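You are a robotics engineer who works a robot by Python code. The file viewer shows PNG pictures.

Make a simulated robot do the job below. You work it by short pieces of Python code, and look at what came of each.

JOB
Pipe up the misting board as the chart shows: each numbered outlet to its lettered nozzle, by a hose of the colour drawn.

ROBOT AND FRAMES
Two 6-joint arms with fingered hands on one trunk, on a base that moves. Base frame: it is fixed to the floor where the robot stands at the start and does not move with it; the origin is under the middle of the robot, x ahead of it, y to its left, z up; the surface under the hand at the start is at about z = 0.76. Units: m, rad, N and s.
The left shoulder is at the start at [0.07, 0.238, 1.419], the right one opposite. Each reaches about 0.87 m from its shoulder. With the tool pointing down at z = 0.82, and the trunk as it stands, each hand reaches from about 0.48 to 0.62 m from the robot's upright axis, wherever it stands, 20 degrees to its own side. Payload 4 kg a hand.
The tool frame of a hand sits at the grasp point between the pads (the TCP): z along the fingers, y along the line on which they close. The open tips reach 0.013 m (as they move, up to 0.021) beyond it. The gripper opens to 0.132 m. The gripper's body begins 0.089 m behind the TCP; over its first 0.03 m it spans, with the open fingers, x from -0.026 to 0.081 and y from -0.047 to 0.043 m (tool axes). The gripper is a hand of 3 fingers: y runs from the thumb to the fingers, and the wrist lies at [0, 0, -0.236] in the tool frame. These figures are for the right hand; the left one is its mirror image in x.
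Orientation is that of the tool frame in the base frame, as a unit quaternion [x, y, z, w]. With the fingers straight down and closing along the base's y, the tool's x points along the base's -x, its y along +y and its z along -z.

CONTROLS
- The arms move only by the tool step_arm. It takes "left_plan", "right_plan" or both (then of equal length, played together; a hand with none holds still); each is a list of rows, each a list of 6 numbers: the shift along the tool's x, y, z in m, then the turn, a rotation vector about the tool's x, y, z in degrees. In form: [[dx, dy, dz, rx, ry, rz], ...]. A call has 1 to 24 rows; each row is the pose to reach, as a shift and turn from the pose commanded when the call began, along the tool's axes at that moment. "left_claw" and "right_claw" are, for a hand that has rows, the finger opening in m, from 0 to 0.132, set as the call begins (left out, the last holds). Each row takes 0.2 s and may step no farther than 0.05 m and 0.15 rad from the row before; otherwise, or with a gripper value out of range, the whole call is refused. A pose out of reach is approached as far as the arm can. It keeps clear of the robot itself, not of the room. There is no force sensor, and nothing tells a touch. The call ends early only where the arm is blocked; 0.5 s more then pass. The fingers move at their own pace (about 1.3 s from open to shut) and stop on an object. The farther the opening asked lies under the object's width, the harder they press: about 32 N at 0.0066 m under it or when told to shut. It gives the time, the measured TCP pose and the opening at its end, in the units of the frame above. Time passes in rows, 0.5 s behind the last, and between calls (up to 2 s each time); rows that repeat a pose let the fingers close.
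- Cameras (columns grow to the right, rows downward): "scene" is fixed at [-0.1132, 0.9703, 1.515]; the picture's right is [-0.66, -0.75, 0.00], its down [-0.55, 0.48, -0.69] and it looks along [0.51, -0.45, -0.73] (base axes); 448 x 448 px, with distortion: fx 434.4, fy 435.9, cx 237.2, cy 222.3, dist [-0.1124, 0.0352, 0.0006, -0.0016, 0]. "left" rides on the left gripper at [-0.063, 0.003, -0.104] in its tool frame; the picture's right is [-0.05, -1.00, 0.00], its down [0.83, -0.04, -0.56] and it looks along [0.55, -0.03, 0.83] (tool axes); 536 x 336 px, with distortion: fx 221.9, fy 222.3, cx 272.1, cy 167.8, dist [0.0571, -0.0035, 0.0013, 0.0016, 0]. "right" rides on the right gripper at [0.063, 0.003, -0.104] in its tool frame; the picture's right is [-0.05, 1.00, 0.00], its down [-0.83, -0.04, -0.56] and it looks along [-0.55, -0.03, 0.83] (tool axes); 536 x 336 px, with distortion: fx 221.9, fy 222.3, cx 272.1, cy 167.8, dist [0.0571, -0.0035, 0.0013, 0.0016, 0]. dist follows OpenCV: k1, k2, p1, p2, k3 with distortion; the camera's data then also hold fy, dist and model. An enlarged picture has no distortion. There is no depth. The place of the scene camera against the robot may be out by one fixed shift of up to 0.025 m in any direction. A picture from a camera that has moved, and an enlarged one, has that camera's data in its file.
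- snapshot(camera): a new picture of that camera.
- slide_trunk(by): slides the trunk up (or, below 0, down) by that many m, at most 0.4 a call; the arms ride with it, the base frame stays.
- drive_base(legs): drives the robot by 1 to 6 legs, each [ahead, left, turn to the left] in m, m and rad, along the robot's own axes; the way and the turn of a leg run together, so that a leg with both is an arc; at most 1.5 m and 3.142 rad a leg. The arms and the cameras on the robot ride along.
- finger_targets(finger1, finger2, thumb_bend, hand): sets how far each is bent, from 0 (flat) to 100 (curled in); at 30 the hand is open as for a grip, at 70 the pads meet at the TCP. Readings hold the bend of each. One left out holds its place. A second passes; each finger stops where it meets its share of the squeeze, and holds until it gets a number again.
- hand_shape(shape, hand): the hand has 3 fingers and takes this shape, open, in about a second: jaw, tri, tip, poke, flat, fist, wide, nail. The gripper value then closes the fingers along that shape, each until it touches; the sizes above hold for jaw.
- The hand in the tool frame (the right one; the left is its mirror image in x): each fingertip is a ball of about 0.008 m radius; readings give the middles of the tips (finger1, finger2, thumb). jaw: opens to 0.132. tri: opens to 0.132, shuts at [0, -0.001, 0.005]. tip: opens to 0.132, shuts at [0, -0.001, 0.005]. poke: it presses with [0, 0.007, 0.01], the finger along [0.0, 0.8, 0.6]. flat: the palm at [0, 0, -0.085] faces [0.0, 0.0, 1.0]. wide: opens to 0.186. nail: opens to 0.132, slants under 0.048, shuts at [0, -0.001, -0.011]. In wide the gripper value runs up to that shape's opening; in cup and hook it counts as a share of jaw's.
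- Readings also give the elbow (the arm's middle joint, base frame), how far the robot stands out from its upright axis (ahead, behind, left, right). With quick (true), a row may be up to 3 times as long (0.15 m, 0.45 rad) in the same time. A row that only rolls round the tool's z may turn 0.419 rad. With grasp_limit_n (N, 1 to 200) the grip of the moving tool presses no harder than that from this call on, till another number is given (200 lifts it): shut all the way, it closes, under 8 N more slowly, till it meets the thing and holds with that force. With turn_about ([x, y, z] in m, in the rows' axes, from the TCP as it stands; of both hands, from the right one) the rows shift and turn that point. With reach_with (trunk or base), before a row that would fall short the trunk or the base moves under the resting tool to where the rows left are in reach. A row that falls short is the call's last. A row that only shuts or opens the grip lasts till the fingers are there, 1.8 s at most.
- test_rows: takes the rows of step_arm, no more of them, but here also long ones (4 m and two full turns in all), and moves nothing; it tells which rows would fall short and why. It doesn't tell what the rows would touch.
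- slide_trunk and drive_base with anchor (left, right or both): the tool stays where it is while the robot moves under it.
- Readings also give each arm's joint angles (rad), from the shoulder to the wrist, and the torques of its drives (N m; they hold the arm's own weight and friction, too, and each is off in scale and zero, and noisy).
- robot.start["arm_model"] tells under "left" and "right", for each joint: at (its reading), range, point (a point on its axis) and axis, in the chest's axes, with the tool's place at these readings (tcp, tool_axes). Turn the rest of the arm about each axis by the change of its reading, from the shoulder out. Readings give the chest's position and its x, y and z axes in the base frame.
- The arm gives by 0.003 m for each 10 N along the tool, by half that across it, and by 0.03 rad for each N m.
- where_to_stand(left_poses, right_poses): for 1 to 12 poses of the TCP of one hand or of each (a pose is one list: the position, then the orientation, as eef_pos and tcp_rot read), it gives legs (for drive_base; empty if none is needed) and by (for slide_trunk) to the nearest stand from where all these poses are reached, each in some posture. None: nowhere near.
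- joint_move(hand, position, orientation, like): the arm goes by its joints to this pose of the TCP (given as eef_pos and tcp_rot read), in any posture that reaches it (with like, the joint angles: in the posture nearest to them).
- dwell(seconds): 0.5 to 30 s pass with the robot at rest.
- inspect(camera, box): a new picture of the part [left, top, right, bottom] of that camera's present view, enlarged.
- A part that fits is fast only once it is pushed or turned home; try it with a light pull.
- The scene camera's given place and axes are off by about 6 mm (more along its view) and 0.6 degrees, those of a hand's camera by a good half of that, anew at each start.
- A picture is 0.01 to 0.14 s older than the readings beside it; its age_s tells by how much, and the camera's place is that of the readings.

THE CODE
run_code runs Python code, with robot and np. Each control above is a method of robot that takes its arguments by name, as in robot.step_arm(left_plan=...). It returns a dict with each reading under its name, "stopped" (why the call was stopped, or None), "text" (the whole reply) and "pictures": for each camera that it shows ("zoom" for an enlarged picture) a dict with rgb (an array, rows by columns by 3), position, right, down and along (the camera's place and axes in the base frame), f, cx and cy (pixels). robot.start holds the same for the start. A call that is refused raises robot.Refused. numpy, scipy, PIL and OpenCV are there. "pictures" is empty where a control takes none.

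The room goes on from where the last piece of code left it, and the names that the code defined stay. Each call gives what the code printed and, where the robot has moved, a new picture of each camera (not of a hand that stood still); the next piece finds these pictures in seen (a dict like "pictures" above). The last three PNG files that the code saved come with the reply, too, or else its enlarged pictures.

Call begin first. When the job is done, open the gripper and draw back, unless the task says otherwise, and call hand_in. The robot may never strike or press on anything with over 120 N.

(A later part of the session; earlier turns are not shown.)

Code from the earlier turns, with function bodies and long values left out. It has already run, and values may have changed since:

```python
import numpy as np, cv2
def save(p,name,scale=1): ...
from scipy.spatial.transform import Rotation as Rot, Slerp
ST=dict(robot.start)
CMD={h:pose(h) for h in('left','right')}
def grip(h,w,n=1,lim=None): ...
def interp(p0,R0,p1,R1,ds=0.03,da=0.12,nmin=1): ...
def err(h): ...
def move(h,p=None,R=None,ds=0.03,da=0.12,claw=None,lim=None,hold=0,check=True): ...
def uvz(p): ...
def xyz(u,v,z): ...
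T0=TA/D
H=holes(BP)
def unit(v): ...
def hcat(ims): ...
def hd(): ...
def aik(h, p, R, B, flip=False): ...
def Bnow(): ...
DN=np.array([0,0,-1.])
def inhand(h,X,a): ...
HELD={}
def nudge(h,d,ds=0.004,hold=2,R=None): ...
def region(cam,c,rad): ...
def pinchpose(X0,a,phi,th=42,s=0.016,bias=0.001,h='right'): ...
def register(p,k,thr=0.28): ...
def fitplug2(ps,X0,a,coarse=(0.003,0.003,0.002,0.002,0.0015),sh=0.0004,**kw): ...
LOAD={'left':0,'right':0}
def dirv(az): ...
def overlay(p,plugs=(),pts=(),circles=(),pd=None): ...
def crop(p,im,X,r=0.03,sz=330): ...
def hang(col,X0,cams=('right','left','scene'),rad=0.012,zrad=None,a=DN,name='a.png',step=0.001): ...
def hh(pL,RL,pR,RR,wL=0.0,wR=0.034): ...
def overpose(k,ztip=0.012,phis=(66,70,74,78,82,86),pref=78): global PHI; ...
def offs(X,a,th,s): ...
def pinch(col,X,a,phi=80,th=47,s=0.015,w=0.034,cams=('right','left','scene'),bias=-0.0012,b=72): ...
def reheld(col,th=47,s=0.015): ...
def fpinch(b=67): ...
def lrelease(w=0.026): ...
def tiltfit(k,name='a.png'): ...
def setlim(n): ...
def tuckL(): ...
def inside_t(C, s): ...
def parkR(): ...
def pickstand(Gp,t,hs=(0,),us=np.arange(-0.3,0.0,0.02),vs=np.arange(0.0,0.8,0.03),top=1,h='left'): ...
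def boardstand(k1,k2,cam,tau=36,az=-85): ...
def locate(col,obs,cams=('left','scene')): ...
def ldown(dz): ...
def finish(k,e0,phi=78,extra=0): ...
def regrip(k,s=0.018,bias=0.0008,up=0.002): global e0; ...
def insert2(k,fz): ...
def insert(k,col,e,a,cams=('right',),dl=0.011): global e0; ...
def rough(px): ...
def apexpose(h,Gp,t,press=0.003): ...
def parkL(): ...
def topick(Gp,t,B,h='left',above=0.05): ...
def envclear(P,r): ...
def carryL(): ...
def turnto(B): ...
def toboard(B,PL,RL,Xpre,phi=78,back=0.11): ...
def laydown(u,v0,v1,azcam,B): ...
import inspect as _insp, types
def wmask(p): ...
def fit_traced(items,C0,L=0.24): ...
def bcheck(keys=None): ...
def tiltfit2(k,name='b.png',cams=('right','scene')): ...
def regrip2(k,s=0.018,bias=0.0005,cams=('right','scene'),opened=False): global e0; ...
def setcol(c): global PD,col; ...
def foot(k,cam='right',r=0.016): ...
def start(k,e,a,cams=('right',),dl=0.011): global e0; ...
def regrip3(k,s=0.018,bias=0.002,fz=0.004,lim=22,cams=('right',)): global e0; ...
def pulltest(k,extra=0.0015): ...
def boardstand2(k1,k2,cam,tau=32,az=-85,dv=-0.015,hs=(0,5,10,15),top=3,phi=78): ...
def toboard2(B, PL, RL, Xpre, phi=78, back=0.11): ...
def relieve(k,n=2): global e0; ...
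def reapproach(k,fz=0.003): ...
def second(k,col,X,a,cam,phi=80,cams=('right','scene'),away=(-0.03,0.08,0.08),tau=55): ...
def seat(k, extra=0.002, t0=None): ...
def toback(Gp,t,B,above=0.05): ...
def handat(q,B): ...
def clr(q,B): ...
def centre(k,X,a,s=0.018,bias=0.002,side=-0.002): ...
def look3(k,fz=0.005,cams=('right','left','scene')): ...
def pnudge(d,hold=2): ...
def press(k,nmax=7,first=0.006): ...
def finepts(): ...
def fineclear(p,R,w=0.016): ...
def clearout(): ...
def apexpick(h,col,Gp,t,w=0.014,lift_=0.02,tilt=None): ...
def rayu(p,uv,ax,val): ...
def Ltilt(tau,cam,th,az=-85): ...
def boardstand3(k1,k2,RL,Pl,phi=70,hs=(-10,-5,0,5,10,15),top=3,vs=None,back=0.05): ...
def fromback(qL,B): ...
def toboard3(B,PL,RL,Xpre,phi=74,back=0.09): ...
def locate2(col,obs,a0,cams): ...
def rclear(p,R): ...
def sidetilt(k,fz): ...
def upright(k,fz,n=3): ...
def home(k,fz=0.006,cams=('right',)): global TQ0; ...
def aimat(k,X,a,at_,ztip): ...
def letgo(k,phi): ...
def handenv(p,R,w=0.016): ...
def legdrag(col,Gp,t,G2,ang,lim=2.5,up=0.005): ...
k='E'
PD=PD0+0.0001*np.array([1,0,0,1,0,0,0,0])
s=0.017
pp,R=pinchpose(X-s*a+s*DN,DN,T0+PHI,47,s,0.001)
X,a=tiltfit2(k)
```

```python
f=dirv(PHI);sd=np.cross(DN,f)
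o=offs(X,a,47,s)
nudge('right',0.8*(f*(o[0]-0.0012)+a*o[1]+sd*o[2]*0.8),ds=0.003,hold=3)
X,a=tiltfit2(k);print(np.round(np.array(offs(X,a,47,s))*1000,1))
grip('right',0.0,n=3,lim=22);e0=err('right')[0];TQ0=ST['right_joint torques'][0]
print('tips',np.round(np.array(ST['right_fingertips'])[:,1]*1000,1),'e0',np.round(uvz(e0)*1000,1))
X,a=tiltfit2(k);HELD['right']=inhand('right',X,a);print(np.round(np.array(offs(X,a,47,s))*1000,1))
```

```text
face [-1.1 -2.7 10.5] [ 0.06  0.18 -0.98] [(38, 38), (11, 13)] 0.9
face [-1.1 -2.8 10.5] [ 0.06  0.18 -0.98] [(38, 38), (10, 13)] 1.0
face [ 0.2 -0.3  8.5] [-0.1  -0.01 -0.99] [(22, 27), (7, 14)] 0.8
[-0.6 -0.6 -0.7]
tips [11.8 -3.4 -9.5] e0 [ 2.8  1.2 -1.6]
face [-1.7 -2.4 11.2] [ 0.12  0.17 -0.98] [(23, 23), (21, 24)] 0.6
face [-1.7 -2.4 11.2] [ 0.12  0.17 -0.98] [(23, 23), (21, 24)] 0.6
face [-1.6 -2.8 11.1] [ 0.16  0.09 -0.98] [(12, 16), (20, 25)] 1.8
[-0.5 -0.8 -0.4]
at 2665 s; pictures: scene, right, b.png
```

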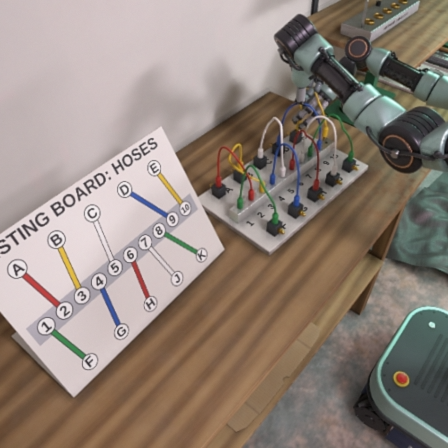

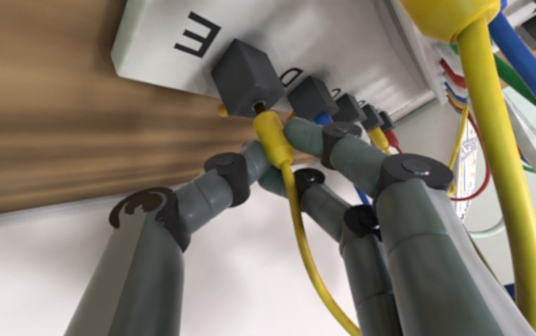

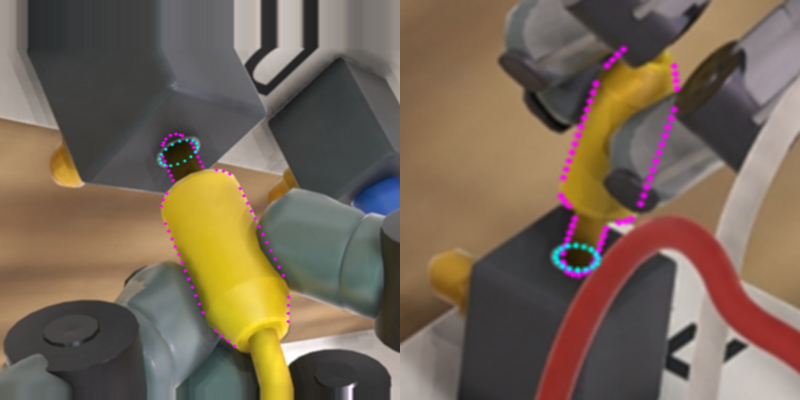

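```python
nudge('right',xyz(0.0026,0.004,-0.0015),ds=0.002,hold=3)
X,a=tiltfit2(k);HELD['right']=inhand('right',X,a);print(np.round(np.array(offs(X,a,47,s))*1000,1),np.round(uvz(err('right')[0]-e0)*1000,1))
```

```text
face [-0.8 -0.8 10.3] [ 0.07  0.08 -0.99] [(22, 22), (20, 22)] 0.1
face [-0.8 -0.8 10.3] [ 0.07  0.08 -0.99] [(22, 22), (20, 22)] 0.1
face [-0.8 -0.8 10.3] [ 0.07  0.08 -0.99] [(22, 22), (20, 22)] 0.1
[ 0.6 -0.4  0.7] [-2.1 -1.5  1. ]
at 2667 s; pictures: scene, right, b.png
```

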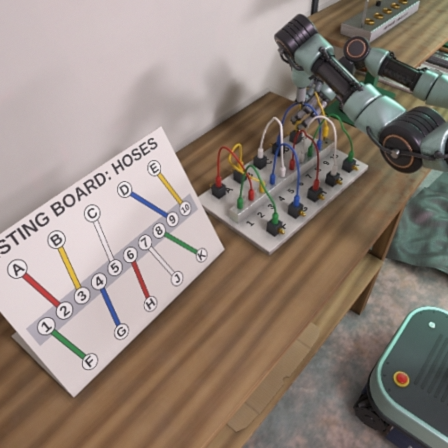

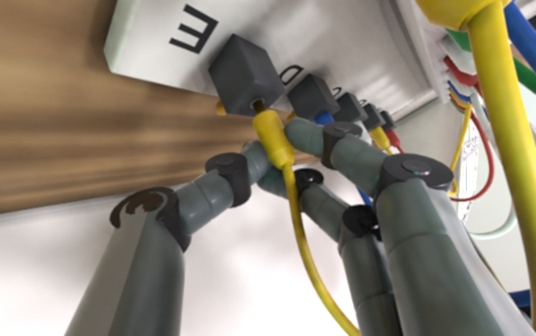

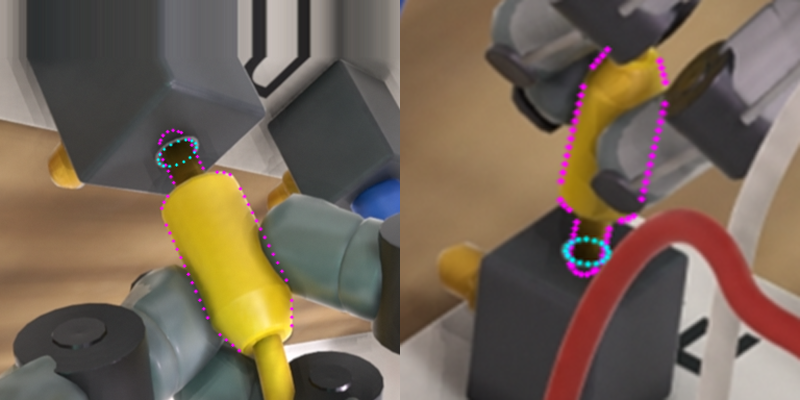

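```python
nudge('right',xyz(0.0012,0.0012,-0.001),ds=0.002,hold=1)
pnudge([0,0,-0.004])
X,a=tiltfit2(k);print(np.round(np.array(offs(X,a,47,s))*1000,1),np.round(uvz(err('right')[0])*1000,1))
```

```text
face [-0.4 -0.5  6.3] [ 0.05  0.04 -1.  ] [(19, 22), (22, 23)] 0.2
face [-0.4 -0.5  6.3] [ 0.05  0.04 -1.  ] [(19, 22), (22, 23)] 0.2
face [-0.4 -0.5  6.2] [ 0.05  0.03 -1.  ] [(17, 20), (18, 21)] 0.3
[ 1.1 -1.4 -0.1] [ 1.1 -1.  -0.4]
at 2668 s; pictures: scene, right, b.png
```

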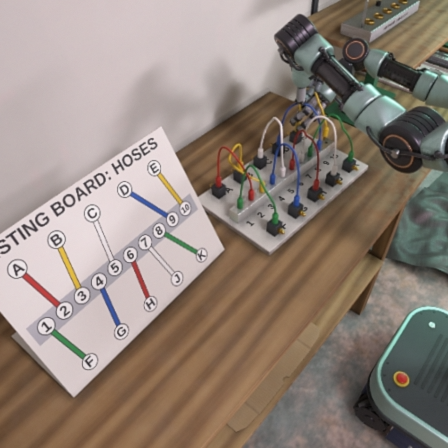

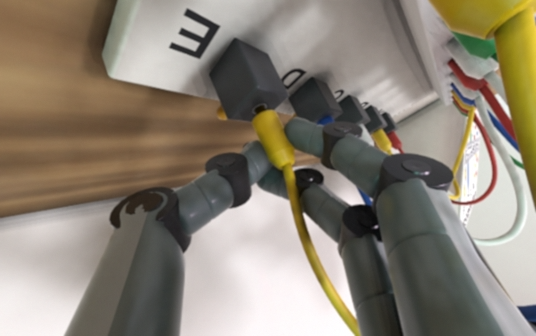

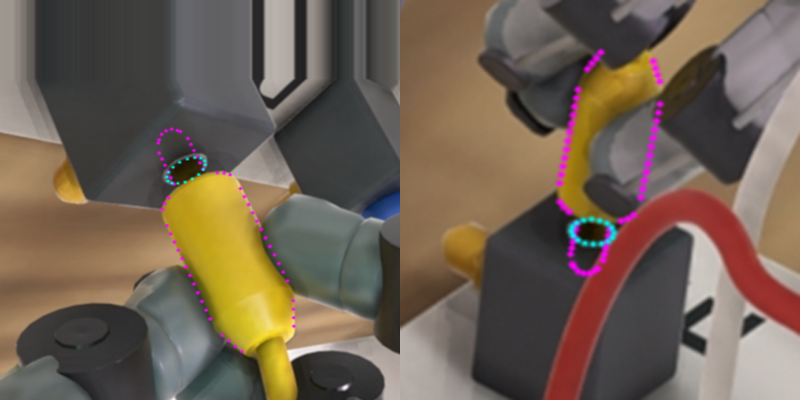

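```python
grip('right',0.0,n=2,lim=28);HELD['right']=inhand('right',X,a);e0=err('right')[0];TQ0=ST['right_joint torques'][0]
print('tips',np.round(np.array(ST['right_fingertips'])[:,1]*1000,1),'e0',np.round(uvz(e0)*1000,1),TQ0)
upright(k,0.006)
fz=press(k,nmax=7,first=0.008);print(fz)
```

```text
tips [11.8 -4.1 -9.4] e0 [ 1.1 -1.  -0.7] 17.27
tilt 0.023 
8: face 2.2 off 0.1 axis [ 0.02 -0.01] [(24, 24)] - slip 0.5 err [1.5 0.7 4.8] tq [12.8  1.6  0.7  0.9]
11: face 2.7 off 0.9 axis [ 0.02 -0.01] [(25, 25)] - slip -1.7 err [4.1 1.  5.8] tq [11.5  1.   1.6  0.1]
14: face -1.7 off 2.0 axis [ 0.02 -0.01] [(23, 23)] - slip -1.1 err [2.  1.4 4.9] tq [11.8  1.4  1.5  0.1]
17: face -1.7 off 0.7 axis [ 0.01 -0.01] [(23, 23)] - slip -0.9 err [3.1 0.1 7.8] tq [ 9.4  1.7  1.1 -0.5]
-0.0016554267163136904
at 2673 s; pictures: scene, right, a.png
```

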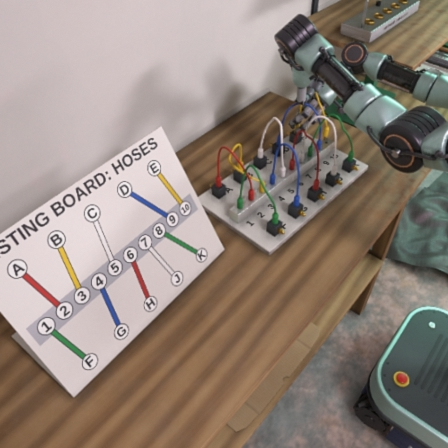

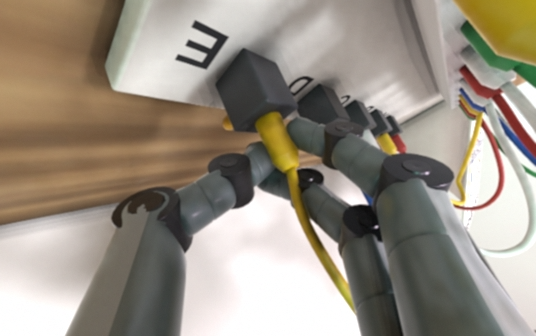

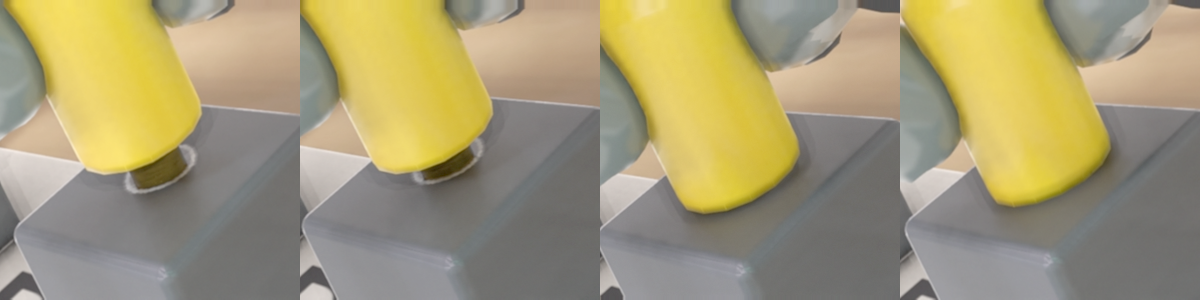

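```python
print(seat(k,0.001))
```

```text
pressed face -1.6 off 0.7 axis [ 0.01 -0.01] [(23, 23)] - slip -1.0 err [3.1 0.1 8.8] tq [ 9.8  1.9  1.2 -0.8]
pull 17.3 face -0.8 off 0.6 axis [ 0.02 -0.01] [(22, 22)] - slip -1.7 err [ 2.8  1.7 -2.5] tq [17.2 -0.6  0.8  4.2]
again face -0.7 off 0.2 axis [ 0.02 -0.01] [(22, 22)] - slip -2.5 err [3.2 1.  8.2] tq [ 8.9  1.8  1.1 -1.6]
(np.float64(-0.0015621845680278135), np.float64(-0.0007683135277946063), np.float64(-0.0007474363008456164))
at 2680 s; pictures: scene, b.png
```

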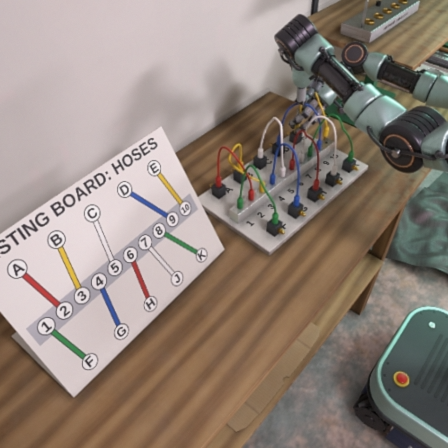

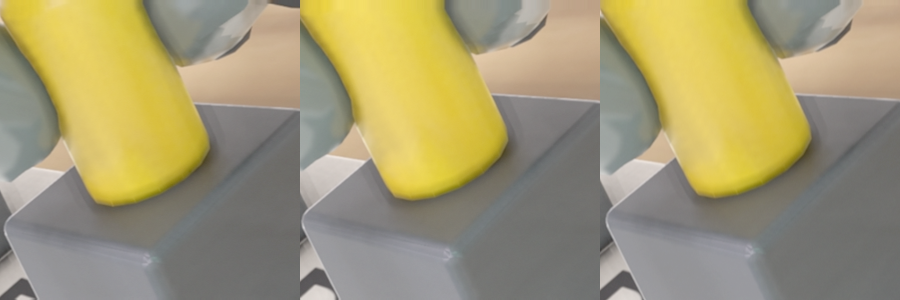

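```python
print(letgo(k,88))
print(uvz(CMD['right'][0]),uvz(CMD['left'][0]),rclear(*CMD['right'])[0])
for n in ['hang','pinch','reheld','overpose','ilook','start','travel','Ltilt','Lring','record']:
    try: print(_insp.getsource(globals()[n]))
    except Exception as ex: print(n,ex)
```

```text
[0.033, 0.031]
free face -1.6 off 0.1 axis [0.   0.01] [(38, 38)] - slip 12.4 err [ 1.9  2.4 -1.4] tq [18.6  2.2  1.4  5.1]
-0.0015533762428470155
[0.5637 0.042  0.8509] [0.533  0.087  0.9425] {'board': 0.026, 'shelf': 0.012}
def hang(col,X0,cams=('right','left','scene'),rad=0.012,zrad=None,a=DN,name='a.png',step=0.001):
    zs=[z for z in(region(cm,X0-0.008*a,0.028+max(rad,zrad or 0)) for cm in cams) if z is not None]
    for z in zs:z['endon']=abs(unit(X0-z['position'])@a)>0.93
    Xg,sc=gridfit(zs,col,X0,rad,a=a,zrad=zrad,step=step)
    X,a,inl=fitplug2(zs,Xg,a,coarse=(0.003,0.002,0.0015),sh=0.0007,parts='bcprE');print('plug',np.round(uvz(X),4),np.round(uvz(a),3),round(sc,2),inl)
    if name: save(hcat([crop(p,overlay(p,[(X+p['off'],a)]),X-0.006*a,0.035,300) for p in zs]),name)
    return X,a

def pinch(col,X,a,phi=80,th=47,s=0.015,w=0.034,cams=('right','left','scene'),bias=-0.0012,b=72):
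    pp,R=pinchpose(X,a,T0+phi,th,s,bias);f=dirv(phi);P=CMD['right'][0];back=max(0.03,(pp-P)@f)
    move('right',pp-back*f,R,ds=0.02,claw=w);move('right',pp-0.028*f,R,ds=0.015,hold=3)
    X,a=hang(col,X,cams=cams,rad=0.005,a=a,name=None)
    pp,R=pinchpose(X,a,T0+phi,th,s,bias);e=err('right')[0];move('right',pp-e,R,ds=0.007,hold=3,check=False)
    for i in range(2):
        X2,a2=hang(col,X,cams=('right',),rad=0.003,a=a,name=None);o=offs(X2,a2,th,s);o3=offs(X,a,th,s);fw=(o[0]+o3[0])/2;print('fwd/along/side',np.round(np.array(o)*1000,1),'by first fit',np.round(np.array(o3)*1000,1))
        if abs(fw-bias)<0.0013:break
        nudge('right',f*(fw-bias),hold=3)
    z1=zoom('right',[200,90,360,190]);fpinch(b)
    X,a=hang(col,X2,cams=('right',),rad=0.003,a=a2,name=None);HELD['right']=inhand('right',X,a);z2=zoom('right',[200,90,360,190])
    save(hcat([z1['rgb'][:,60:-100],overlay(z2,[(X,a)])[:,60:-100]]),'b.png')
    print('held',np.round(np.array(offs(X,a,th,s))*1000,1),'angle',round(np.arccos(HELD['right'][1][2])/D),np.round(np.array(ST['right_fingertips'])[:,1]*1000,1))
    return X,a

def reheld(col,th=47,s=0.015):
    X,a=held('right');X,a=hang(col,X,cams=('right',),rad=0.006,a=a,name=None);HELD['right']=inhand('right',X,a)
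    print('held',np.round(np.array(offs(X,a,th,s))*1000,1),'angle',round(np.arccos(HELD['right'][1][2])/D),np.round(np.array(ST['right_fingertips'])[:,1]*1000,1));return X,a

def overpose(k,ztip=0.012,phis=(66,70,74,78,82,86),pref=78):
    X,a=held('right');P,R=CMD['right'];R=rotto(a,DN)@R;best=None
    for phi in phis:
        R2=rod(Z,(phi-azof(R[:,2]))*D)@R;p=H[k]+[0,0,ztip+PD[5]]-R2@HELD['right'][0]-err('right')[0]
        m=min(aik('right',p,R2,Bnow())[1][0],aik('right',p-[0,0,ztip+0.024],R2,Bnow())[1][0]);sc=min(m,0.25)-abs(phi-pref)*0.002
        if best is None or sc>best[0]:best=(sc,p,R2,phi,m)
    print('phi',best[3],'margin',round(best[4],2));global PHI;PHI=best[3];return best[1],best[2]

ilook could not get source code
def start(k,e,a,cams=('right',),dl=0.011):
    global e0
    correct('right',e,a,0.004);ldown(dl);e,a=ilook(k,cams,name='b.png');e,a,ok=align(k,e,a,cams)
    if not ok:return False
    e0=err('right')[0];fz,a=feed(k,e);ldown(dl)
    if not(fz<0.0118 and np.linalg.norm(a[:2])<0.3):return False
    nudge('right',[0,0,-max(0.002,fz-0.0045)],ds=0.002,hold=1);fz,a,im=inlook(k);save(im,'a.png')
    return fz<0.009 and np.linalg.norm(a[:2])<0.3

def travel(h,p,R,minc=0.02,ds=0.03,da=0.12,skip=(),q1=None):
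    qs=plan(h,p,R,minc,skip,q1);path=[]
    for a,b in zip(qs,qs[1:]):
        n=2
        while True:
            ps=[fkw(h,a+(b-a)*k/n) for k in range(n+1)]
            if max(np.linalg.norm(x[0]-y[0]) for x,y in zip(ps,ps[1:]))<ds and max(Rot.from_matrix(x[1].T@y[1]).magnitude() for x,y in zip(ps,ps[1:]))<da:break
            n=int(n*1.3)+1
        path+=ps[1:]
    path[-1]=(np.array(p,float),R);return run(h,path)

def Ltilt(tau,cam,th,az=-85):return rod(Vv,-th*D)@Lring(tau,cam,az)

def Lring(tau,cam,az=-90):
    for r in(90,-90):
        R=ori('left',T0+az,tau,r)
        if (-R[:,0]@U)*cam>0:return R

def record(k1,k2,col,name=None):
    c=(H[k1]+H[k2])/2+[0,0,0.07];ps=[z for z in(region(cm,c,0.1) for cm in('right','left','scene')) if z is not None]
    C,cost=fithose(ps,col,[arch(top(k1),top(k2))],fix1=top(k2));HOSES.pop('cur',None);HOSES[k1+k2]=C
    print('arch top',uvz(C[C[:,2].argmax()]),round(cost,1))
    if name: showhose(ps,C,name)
at 2687 s; pictures: scene, right, a.png
```

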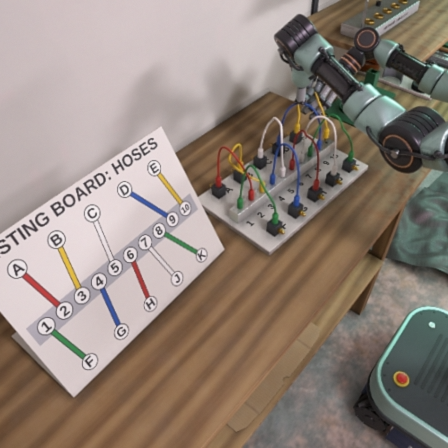

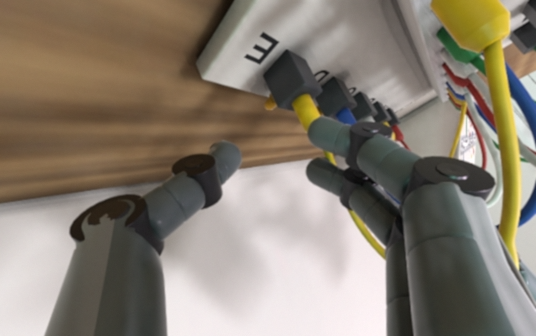

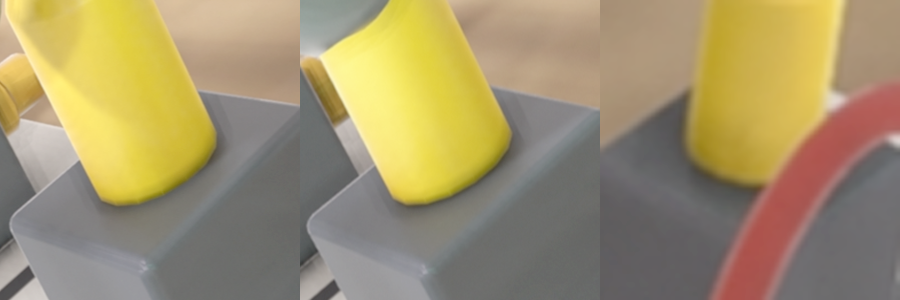

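```python
k='10'
X,a=hang('yellow',CMD['left'][0]+xyz(-0.046,-0.009,-0.124),rad=0.015)
print(uvz(H[k]),PD)
c=(H['10']+H['E'])/2+[0,0,0.07]
ps=[z for z in(region(cm,c,0.11) for cm in('left','scene')) if z is not None]
save(hcat([cv2.resize(p['rgb'],(600,600)) for p in ps]),'b.png')
```

```text
plug [0.479  0.0813 0.822 ] [ 0.001 -0.018 -1.   ] 1.08 ([(22, 26), (11, 14), (51, 57)], [[-0.0, -0.7], [-0.9, -0.2]])
[0.4748 0.0827 0.8069] [0.0069 0.022  0.0285 0.004  0.0028 0.014  0.0124 0.0017]
at 2687 s; pictures: a.png, b.png
```

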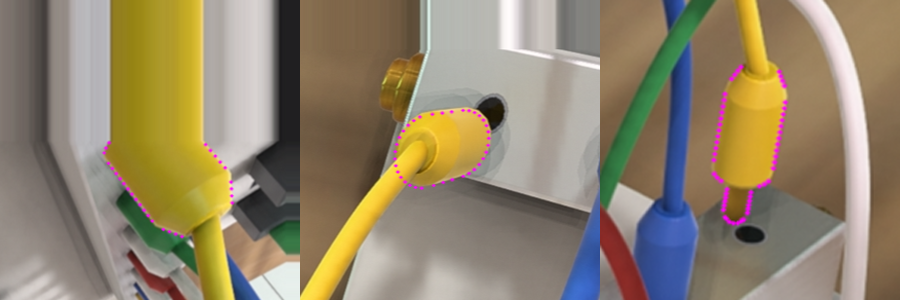

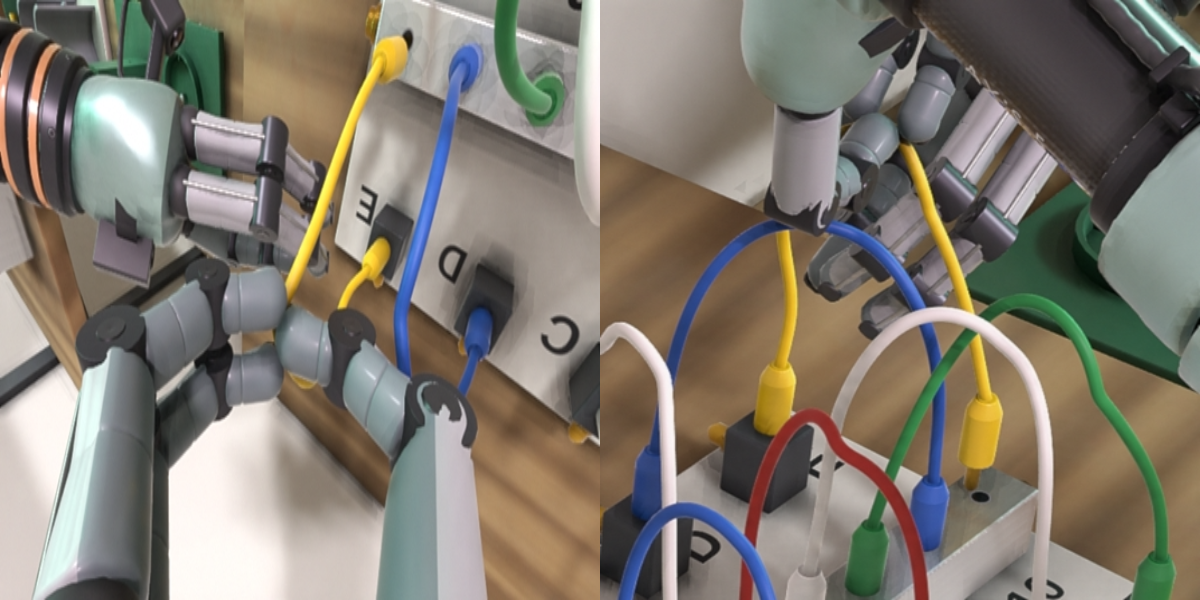

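```python
P,R0=CMD['right']
for phi in(58,62,66,70,74):
    pp,R=pinchpose(H[k]+[0,0,0.010],DN,T0+phi,47,0.016,0.001);f=dirv(phi)
    out=[]
    for bk in(0.05,0.03,0,):
        q=pp-bk*f
        out.append((round(aik('right',q,R,Bnow())[1][0],2),rclear(q,R)[0],round(hh(*CMD['left'],q,R,wR=0.034),3)))
    print(phi,np.round(uvz(pp),3),out)
```

```text
58 [0.477 0.081 0.84 ] [(np.float64(0.4), {'board': 0.019, 'shelf': 0.012}, 0.096), (np.float64(0.29), {'board': 0.014, 'shelf': 0.027, 'hose': 0.031}, 0.085), (np.float64(0.16), {'board': 0.014, 'hose': 0.005}, 0.068)]
62 [0.477 0.081 0.84 ] [(np.float64(0.47), {'board': 0.019, 'shelf': 0.005}, 0.095), (np.float64(0.4), {'board': 0.014, 'shelf': 0.021, 'hose': 0.032}, 0.084), (np.float64(0.26), {'board': 0.014, 'shelf': 0.046, 'hose': 0.005}, 0.068)]
66 [0.477 0.081 0.84 ] [(np.float64(0.44), {'board': 0.019, 'shelf': -0.0}, 0.093), (np.float64(0.46), {'board': 0.014, 'shelf': 0.016, 'hose': 0.033}, 0.083), (np.float64(0.35), {'board': 0.014, 'shelf': 0.041, 'hose': 0.005}, 0.067)]
70 [0.477 0.081 0.84 ] [(np.float64(0.41), {'board': 0.019, 'shelf': -0.005}, 0.092), (np.float64(0.43), {'board': 0.014, 'shelf': 0.012, 'hose': 0.034}, 0.083), (np.float64(0.43), {'board': 0.014, 'shelf': 0.038, 'hose': 0.005}, 0.064)]
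74 [0.477 0.081 0.84 ] [(np.float64(0.39), {'board': 0.019, 'shelf': -0.008}, 0.091), (np.float64(0.4), {'board': 0.014, 'shelf': 0.008, 'hose': 0.035}, 0.081), (np.float64(0.43), {'board': 0.014, 'shelf': 0.035, 'hose': 0.006}, 0.062)]
at 2687 s; pictures: none, as the robot has not moved
```

```python
PHI=62
pp,R=pinchpose(H[k]+[0,0,0.010],DN,T0+PHI,47,0.016,0.001);f=dirv(PHI)
q=pp-0.033*f+[0,0,0.004]
path=interp(P,R0,q,R,0.015,0.05)
cl=[(rclear(p_,R_),round(hh(*CMD['left'],p_,R_,wR=0.034),3)) for p_,R_ in path]
for c_ in cl:print(c_)
if min(c_[0][0].get('shelf',1) for c_ in cl)>0.009:
    move('right',q,R,ds=0.012,da=0.05,hold=3)
    X,a=hang('yellow',X,rad=0.006)
```

```text
(({'board': 0.025, 'shelf': 0.013}, 0.4), 0.024)
(({'board': 0.024, 'shelf': 0.014}, 0.39), 0.029)
(({'board': 0.023, 'shelf': 0.015}, 0.39), 0.037)
(({'board': 0.022, 'shelf': 0.016, 'hose': 0.045}, 0.38), 0.047)
(({'board': 0.02, 'shelf': 0.018, 'hose': 0.039}, 0.38), 0.059)
(({'board': 0.019, 'shelf': 0.019, 'hose': 0.035}, 0.37), 0.071)
(({'board': 0.018, 'shelf': 0.02, 'hose': 0.035}, 0.36), 0.083)
plug [0.4789 0.0841 0.8219] [ 0.001 -0.002 -1.   ] 1.4 ([(52, 53), (10, 18), (50, 57)], [[0.1, -0.1], [-0.4, -0.9]])
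at 2689 s; pictures: scene, right, a.png
```

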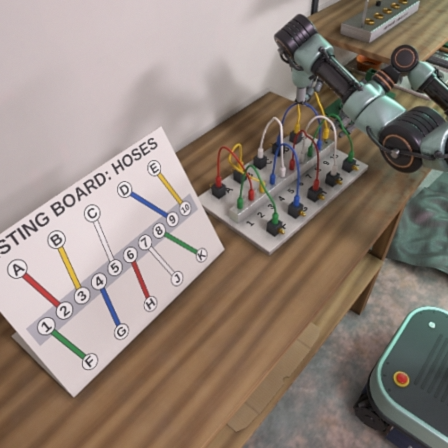

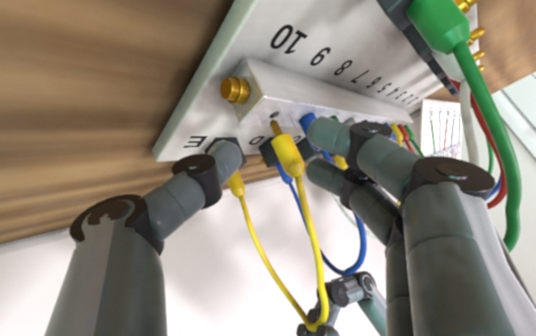

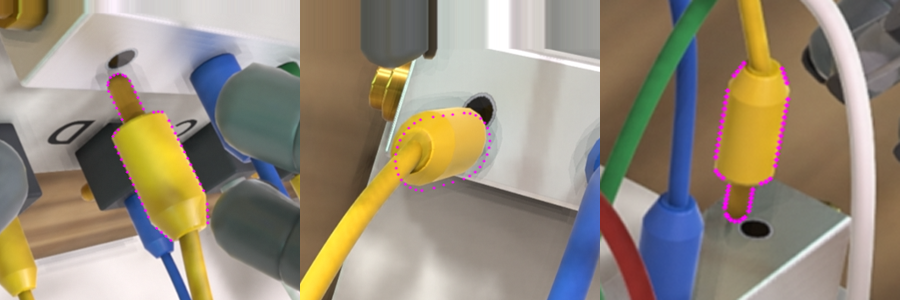

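```python
def tipoff(k,X,a,cams=('right','scene','left'),name='b.png'):
    zs=[region(cm,H[k]+[0,0,0.015],0.03) for cm in cams]
    for z in zs:register(z,k,0.33)
    X,a,inl=fitplug2(zs,X,a,parts='bcprE',coarse=(0.003,0.002,0.0015),sh=0.0002)
    t=X+a*PD[5]-H[k];print('tip',np.round(uvz(t)*1000,1),'axis',np.round(uvz(a),2),inl[0],[np.round(z['off']*1000,1).tolist() for z in zs])
    save(hcat([crop(p,overlay(p,[(X+p['off'],a)],circles=[(H[k],0.0036)]),H[k]+[0,0,0.012],0.03,400) for p in zs]),name);return X,a,t
nudge('left',[0,0,0.002],ds=0.002,hold=1)
nudge('left',xyz(-0.004,-0.0005,0),ds=0.002,hold=5)
X,a,t=tipoff(k,X+xyz(-0.003,-0.001,0.002),a)
```

```text
tip [1.3 0.3 3. ] axis [-0. -0. -1.] [(50, 52), (49, 57), (26, 38)] [[0.0, 0.0, 0.0], [0.2, 0.4, -0.1], [-0.2, -0.4, 0.0]]
at 2692 s; pictures: scene, left, b.png
```

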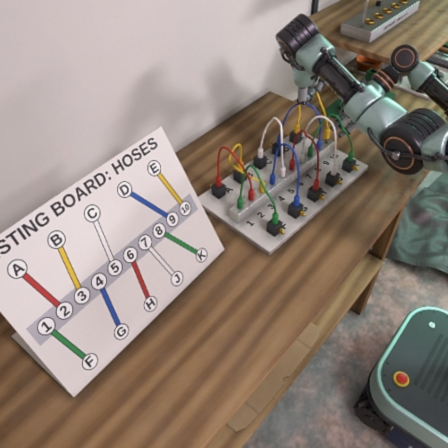

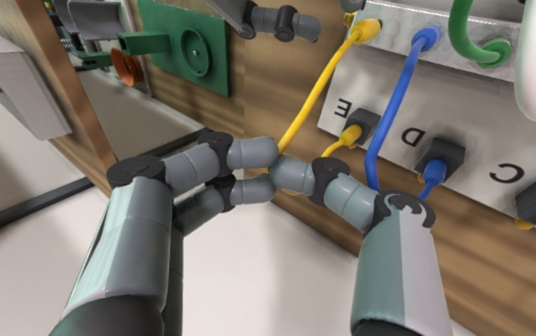

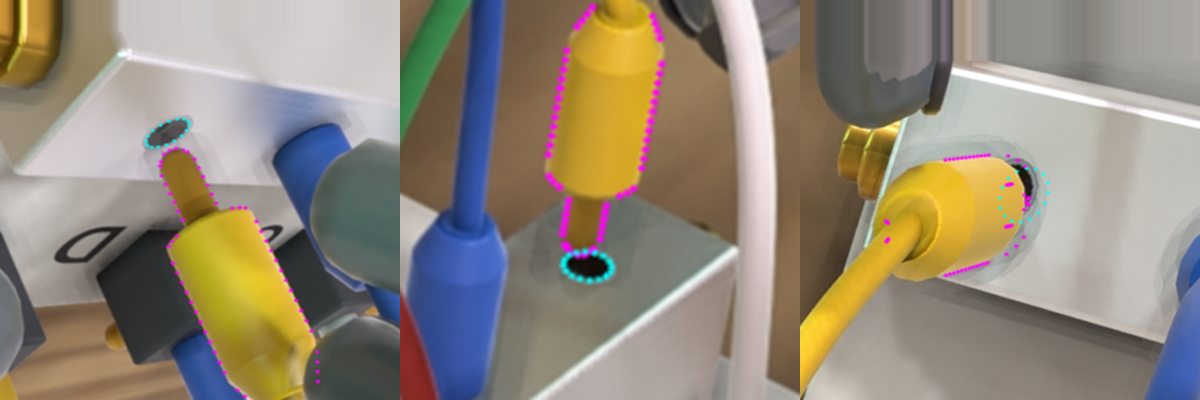

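```python
nudge('left',xyz(-0.0013,-0.0002,-0.001),ds=0.002,hold=5)
X,a,t=tipoff(k,X+xyz(-0.001,0,-0.001),a,cams=('right','scene'),name='a.png')
if np.linalg.norm(t[:2])<0.0009:
    nudge('left',[0,0,-0.007],ds=0.002,hold=3)
    X,a,t=tipoff(k,X+xyz(0,0,-0.006),a,cams=('right','scene'))
```

```text
tip [0.  0.6 1.9] axis [ 0.  0. -1.] [(51, 53), (52, 57)] [[0.0, 0.0, 0.0], [0.0, 0.0, -0.0]]
tip [-1.3  2.2  0.5] axis [-0.08 -0.04 -1.  ] [(10, 17), (10, 22)] [[0.0, 0.0, 0.0], [0.0, -0.0, 0.0]]
at 2695 s; pictures: scene, left, a.png, b.png
```

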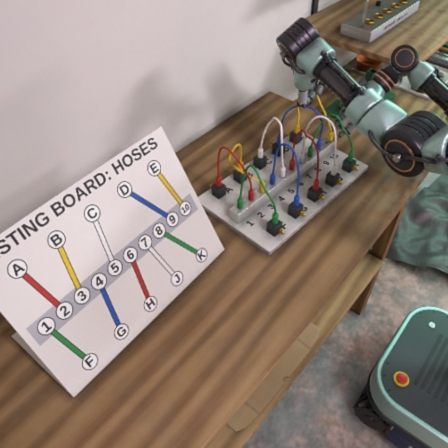

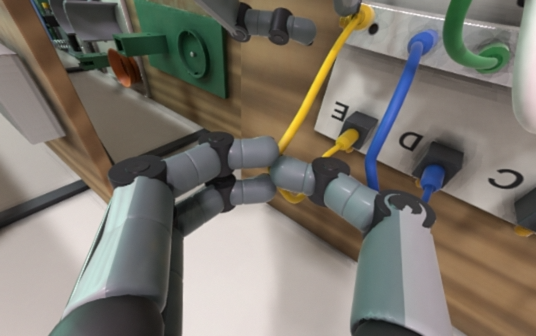

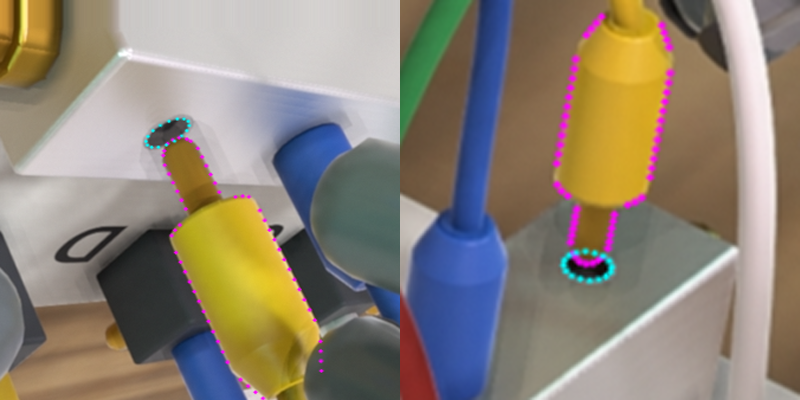

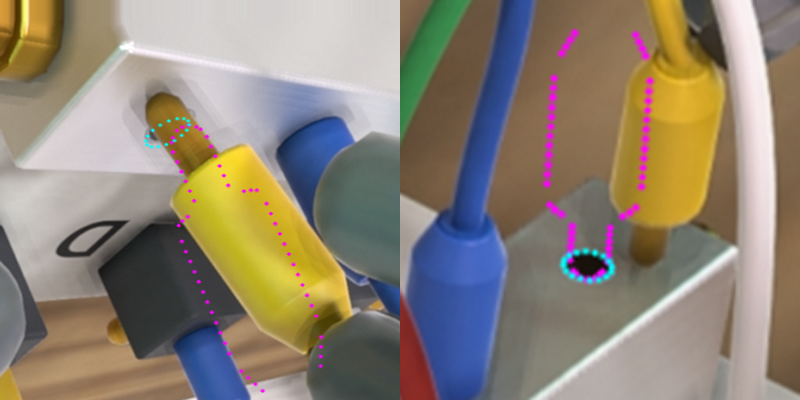

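```python
nudge('left',[0,0,0.007],ds=0.002,hold=8)
X,a=hang('yellow',H[k]+[0,0,0.016],cams=('right','scene'),rad=0.010,name=None)
X,a,t=tipoff(k,X,a,cams=('right','scene'))
print(np.round(uvz(err('left')[0])*1000,1))
```

```text
plug [0.476  0.0824 0.8208] [-0.002 -0.002 -1.   ] 1.67 ([(53, 53), (47, 57)], [[-0.5, -0.6]])
tip [ 1.9 -0.5  0.4] axis [-0. -0. -1.] [(53, 53), (47, 57)] [[0.0, 0.0, 0.0], [0.0, 0.0, 0.0]]
[ 0.2  0.2 -0.3]
at 2698 s; pictures: scene, left, b.png
```

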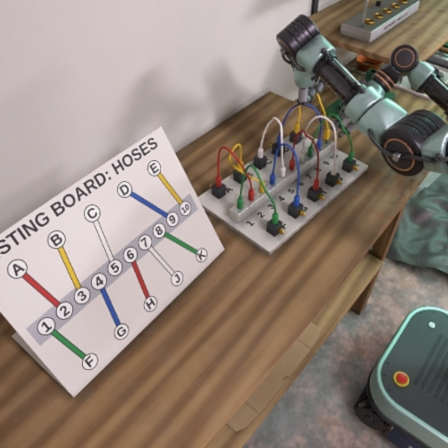

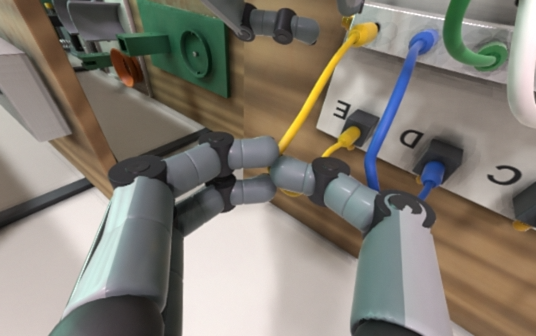

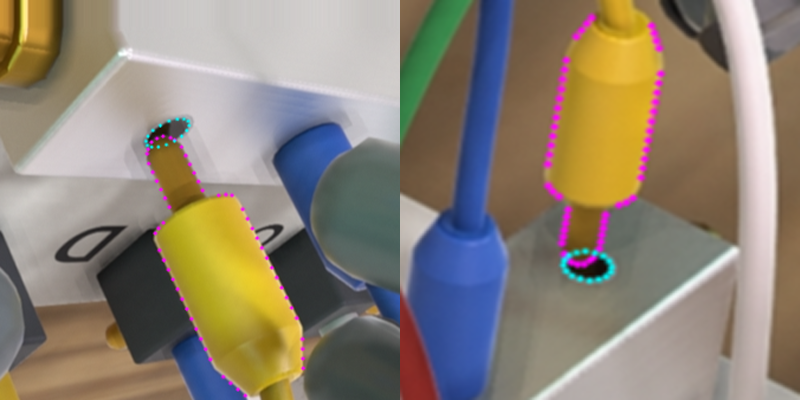

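```python
for i in range(5):
    d=-t*np.array([0.9,0.9,0]);dz=-0.0012 if np.linalg.norm(t[:2])<0.0012 else 0
    p0=ST['left_eef_pos'] if 'left_eef_pos' in ST else None
    nudge('left',d*(1 if dz==0 else 0.5)+[0,0,dz],ds=0.001,hold=4)
    X,a,t=tipoff(k,X+d+[0,0,dz],a,cams=('right','scene'));print(np.round(uvz(err('left')[0])*1000,1))
    if t[2]<-0.003 or np.linalg.norm(t[:2])>0.004:break
```

```text
tip [ 0.8 -0.5  0.2] axis [-0.  0. -1.] [(52, 53), (50, 57)] [[0.0, 0.0, 0.0], [-0.0, 0.0, -0.0]]
[ 0.6  0.2 -1.6]
tip [-0.2 -0.3 -0.5] axis [-0.   -0.01 -1.  ] [(52, 53), (47, 57)] [[0.0, 0.0, 0.0], [0.1, 0.0, 0.0]]
[ 1.2  0.2 -1.2]
tip [ 0.6  0.3 -1.3] axis [ 0.  0. -1.] [(52, 54), (50, 57)] [[0.0, 0.0, 0.0], [0.1, 0.0, 0.0]]
[1.1 1.6 0. ]
tip [ 0.6  0.8 -1.8] axis [ 0.06  0.04 -1.  ] [(49, 55), (37, 57)] [[0.0, 0.0, 0.0], [-0.1, -0.0, -0.1]]
[ 1.4 -0.4 -1.5]
tip [ 1.8 -0.  -1.2] axis [ 0.18 -0.02 -0.98] [(50, 55), (8, 21)] [[0.0, 0.0, 0.0], [-0.1, -0.0, -0.1]]
[ 1.7  0.7 -0.1]
at 2709 s; pictures: scene, left, b.png
```

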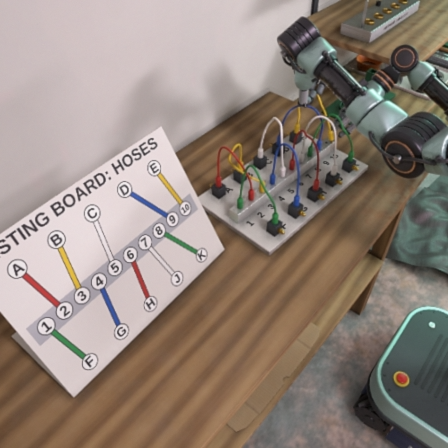

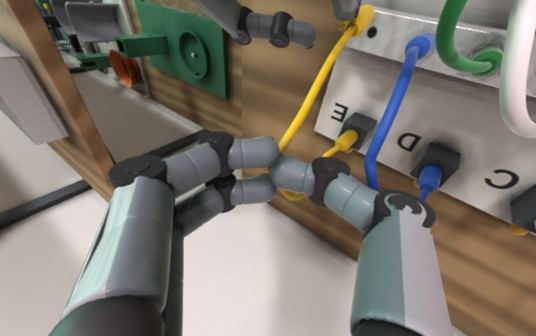

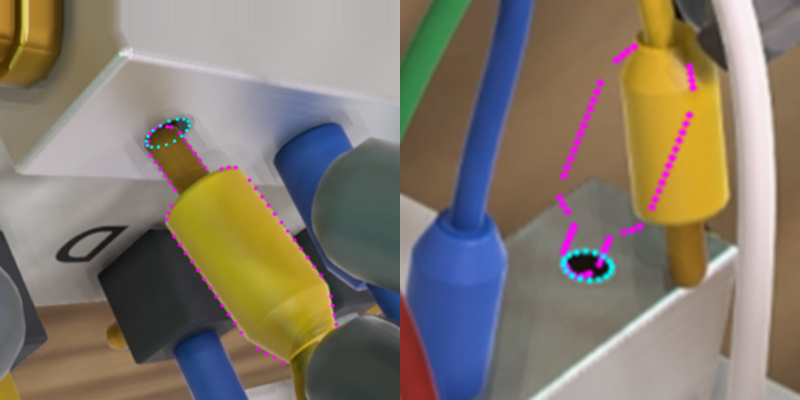

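```python
print(uvz(CMD['left'][0]))
P=CMD['left'][0]
move('left',xyz(0.532,0.086,0.947),ds=0.003,hold=8,check=False)
X,a=hang('yellow',H[k]+xyz(0.003,0,0.020),cams=('right','left','scene'),rad=0.010)
```

```text
[0.5252 0.0866 0.9387]
plug [0.4808 0.0815 0.8245] [ 0.002  0.001 -1.   ] 1.49 ([(52, 55), (30, 33), (46, 57)], [[-0.9, 0.1], [-0.7, -0.7]])
at 2712 s; pictures: scene, left, a.png
```

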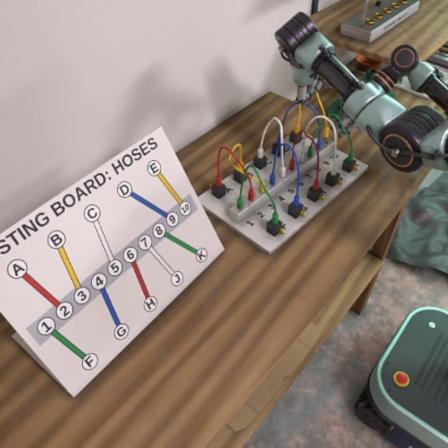

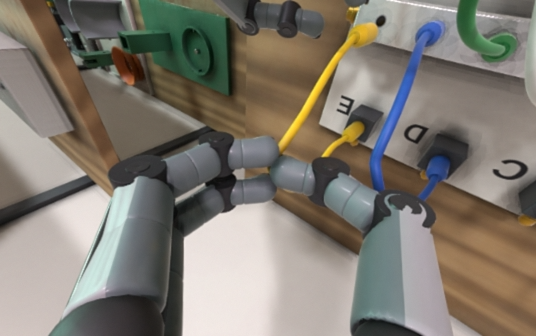

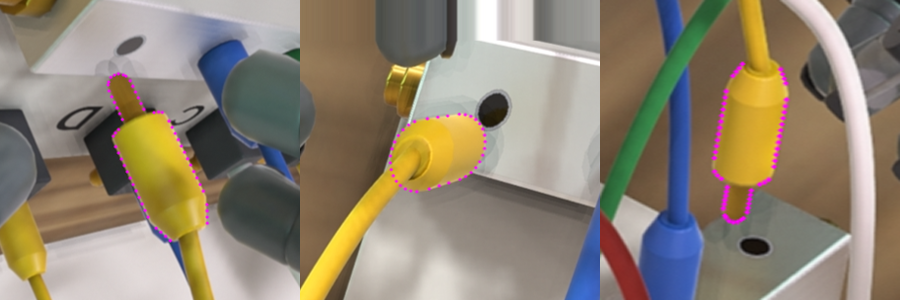

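```python
pp,R=pinchpose(X,a,T0+64,47,0.015,-0.001);print(rclear(pp,R),rclear(pp-0.034*dirv(64),R),hh(*CMD['left'],pp,R,wR=0.034))
X,a=pinch('yellow',X,a,phi=64,th=47,b=67,bias=-0.001)
```

```text
({'board': 0.021, 'shelf': 0.046, 'hose': 0.006}, 0.3) ({'board': 0.021, 'shelf': 0.018, 'hose': 0.036}, 0.37) 0.059815554283083786
plug [0.4805 0.0812 0.8251] [ 0.002 -0.002 -1.   ] 1.38 ([(53, 53), (23, 26), (44, 54)], [[-0.9, 0.5], [-1.2, -0.4]])
plug [0.4808 0.0812 0.8234] [ 0.004  0.004 -1.   ] 1.73 ([(57, 57)], [])
fwd/along/side [-1.7  0.9  1.3] by first fit [-1.7 -0.8  1. ]
plug [0.4809 0.0806 0.8228] [-0.036 -0.015 -0.999] 1.71 ([(45, 45)], [])
held [-0.6  0.1 -0.5] angle 48 [  8.8  23.3 -15.6]
at 2716 s; pictures: scene, right, b.png
```

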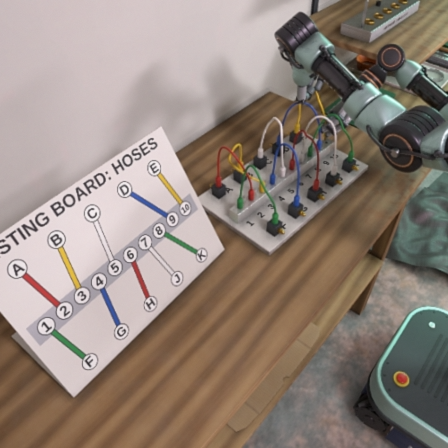

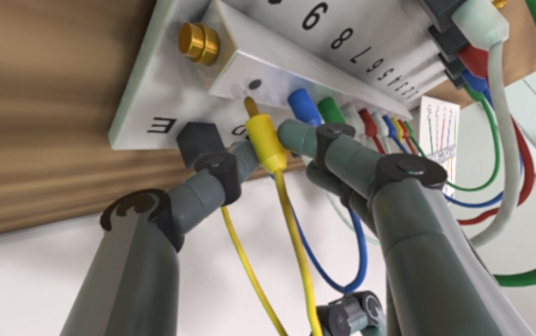

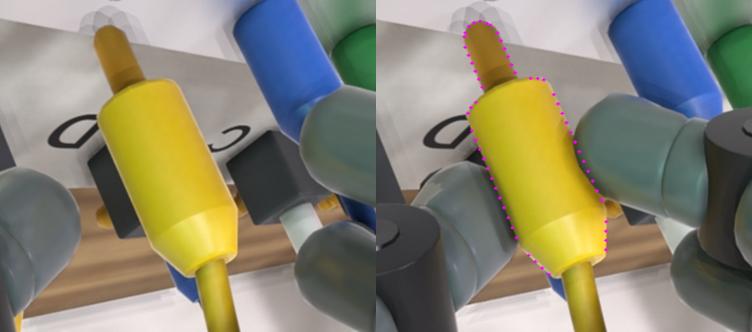

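```python
nudge('right',[0,0,0.007],ds=0.004,hold=1)
grip('left',0.026,n=3);LOAD['left']=0
P,R=CMD['left'];print(np.round(uvz(R[:,2]),2))
nudge('left',-0.03*R[:,2]+[0,0,0.022],ds=0.01,hold=2)
X,a=reheld('yellow')
c=(H['10']+H['E'])/2+[0,0,0.09]
ps=[z for z in(region(cm,c,0.11) for cm in('left','scene')) if z is not None]
save(hcat([cv2.resize(p['rgb'],(600,600)) for p in ps]),'b.png')
```

```text
[ 0.09 -0.59 -0.81]
plug [0.4735 0.0677 0.8316] [-0.211 -0.302 -0.93 ] 1.05 ([(14, 22)], [])
held [-10.    2.3  -2.6] angle 68 [  3.9  23.3 -14.1]
at 2721 s; pictures: scene, right, left, b.png
```

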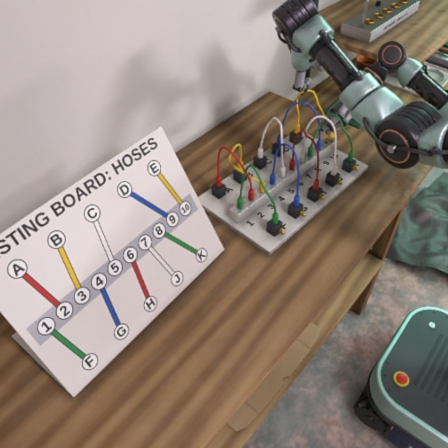

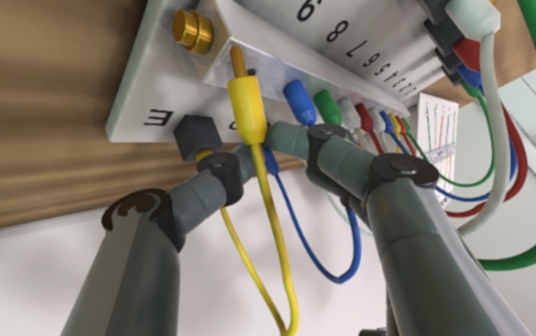

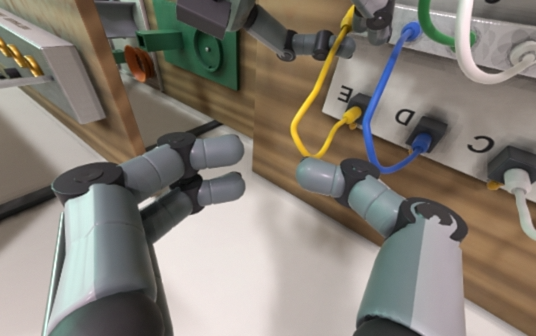

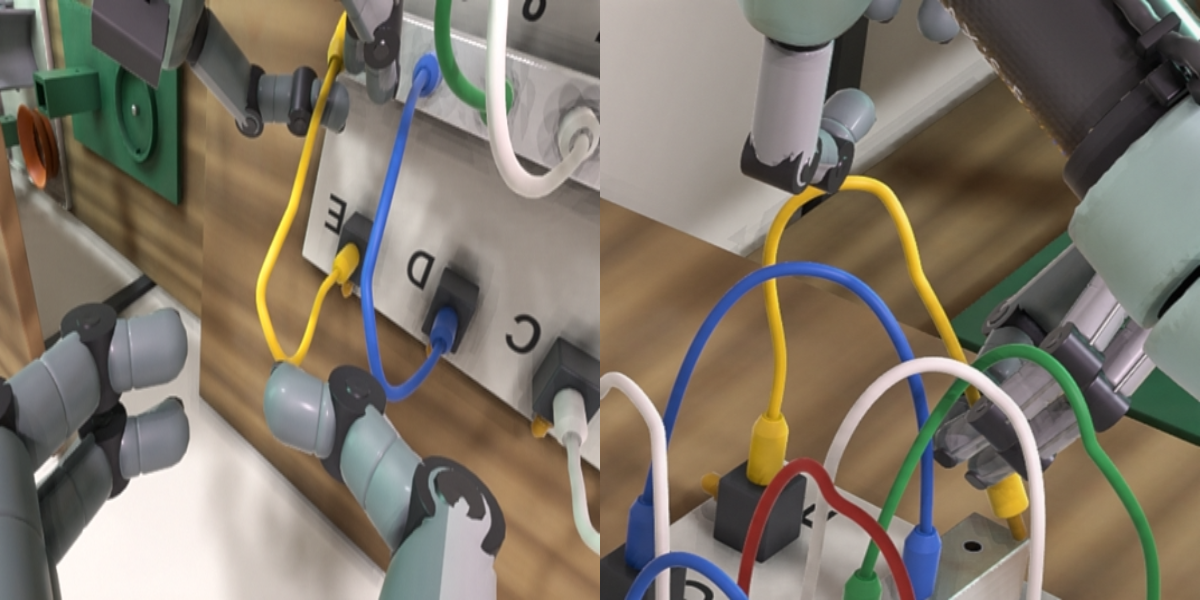

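```python
robot.dwell(seconds=1)
X,a=hang('yellow',xyz(0.468,0.066,0.82),cams=('right','scene'),rad=0.014,a=unit(xyz(-0.15,-0.1,-1)))
print('tip',uvz(X+a*PD[5]))
print(np.round(np.array(offs(X,a,47,0.015))*1000,1))
```

```text
plug [0.4687 0.0684 0.819 ] [-0.406 -0.121 -0.906] 0.96 ([(54, 55), (29, 38)], [[0.6, -0.7]])
tip [0.463  0.0667 0.8063]
[-8.8 14.9  0.6]
at 2722 s; pictures: scene, a.png
```

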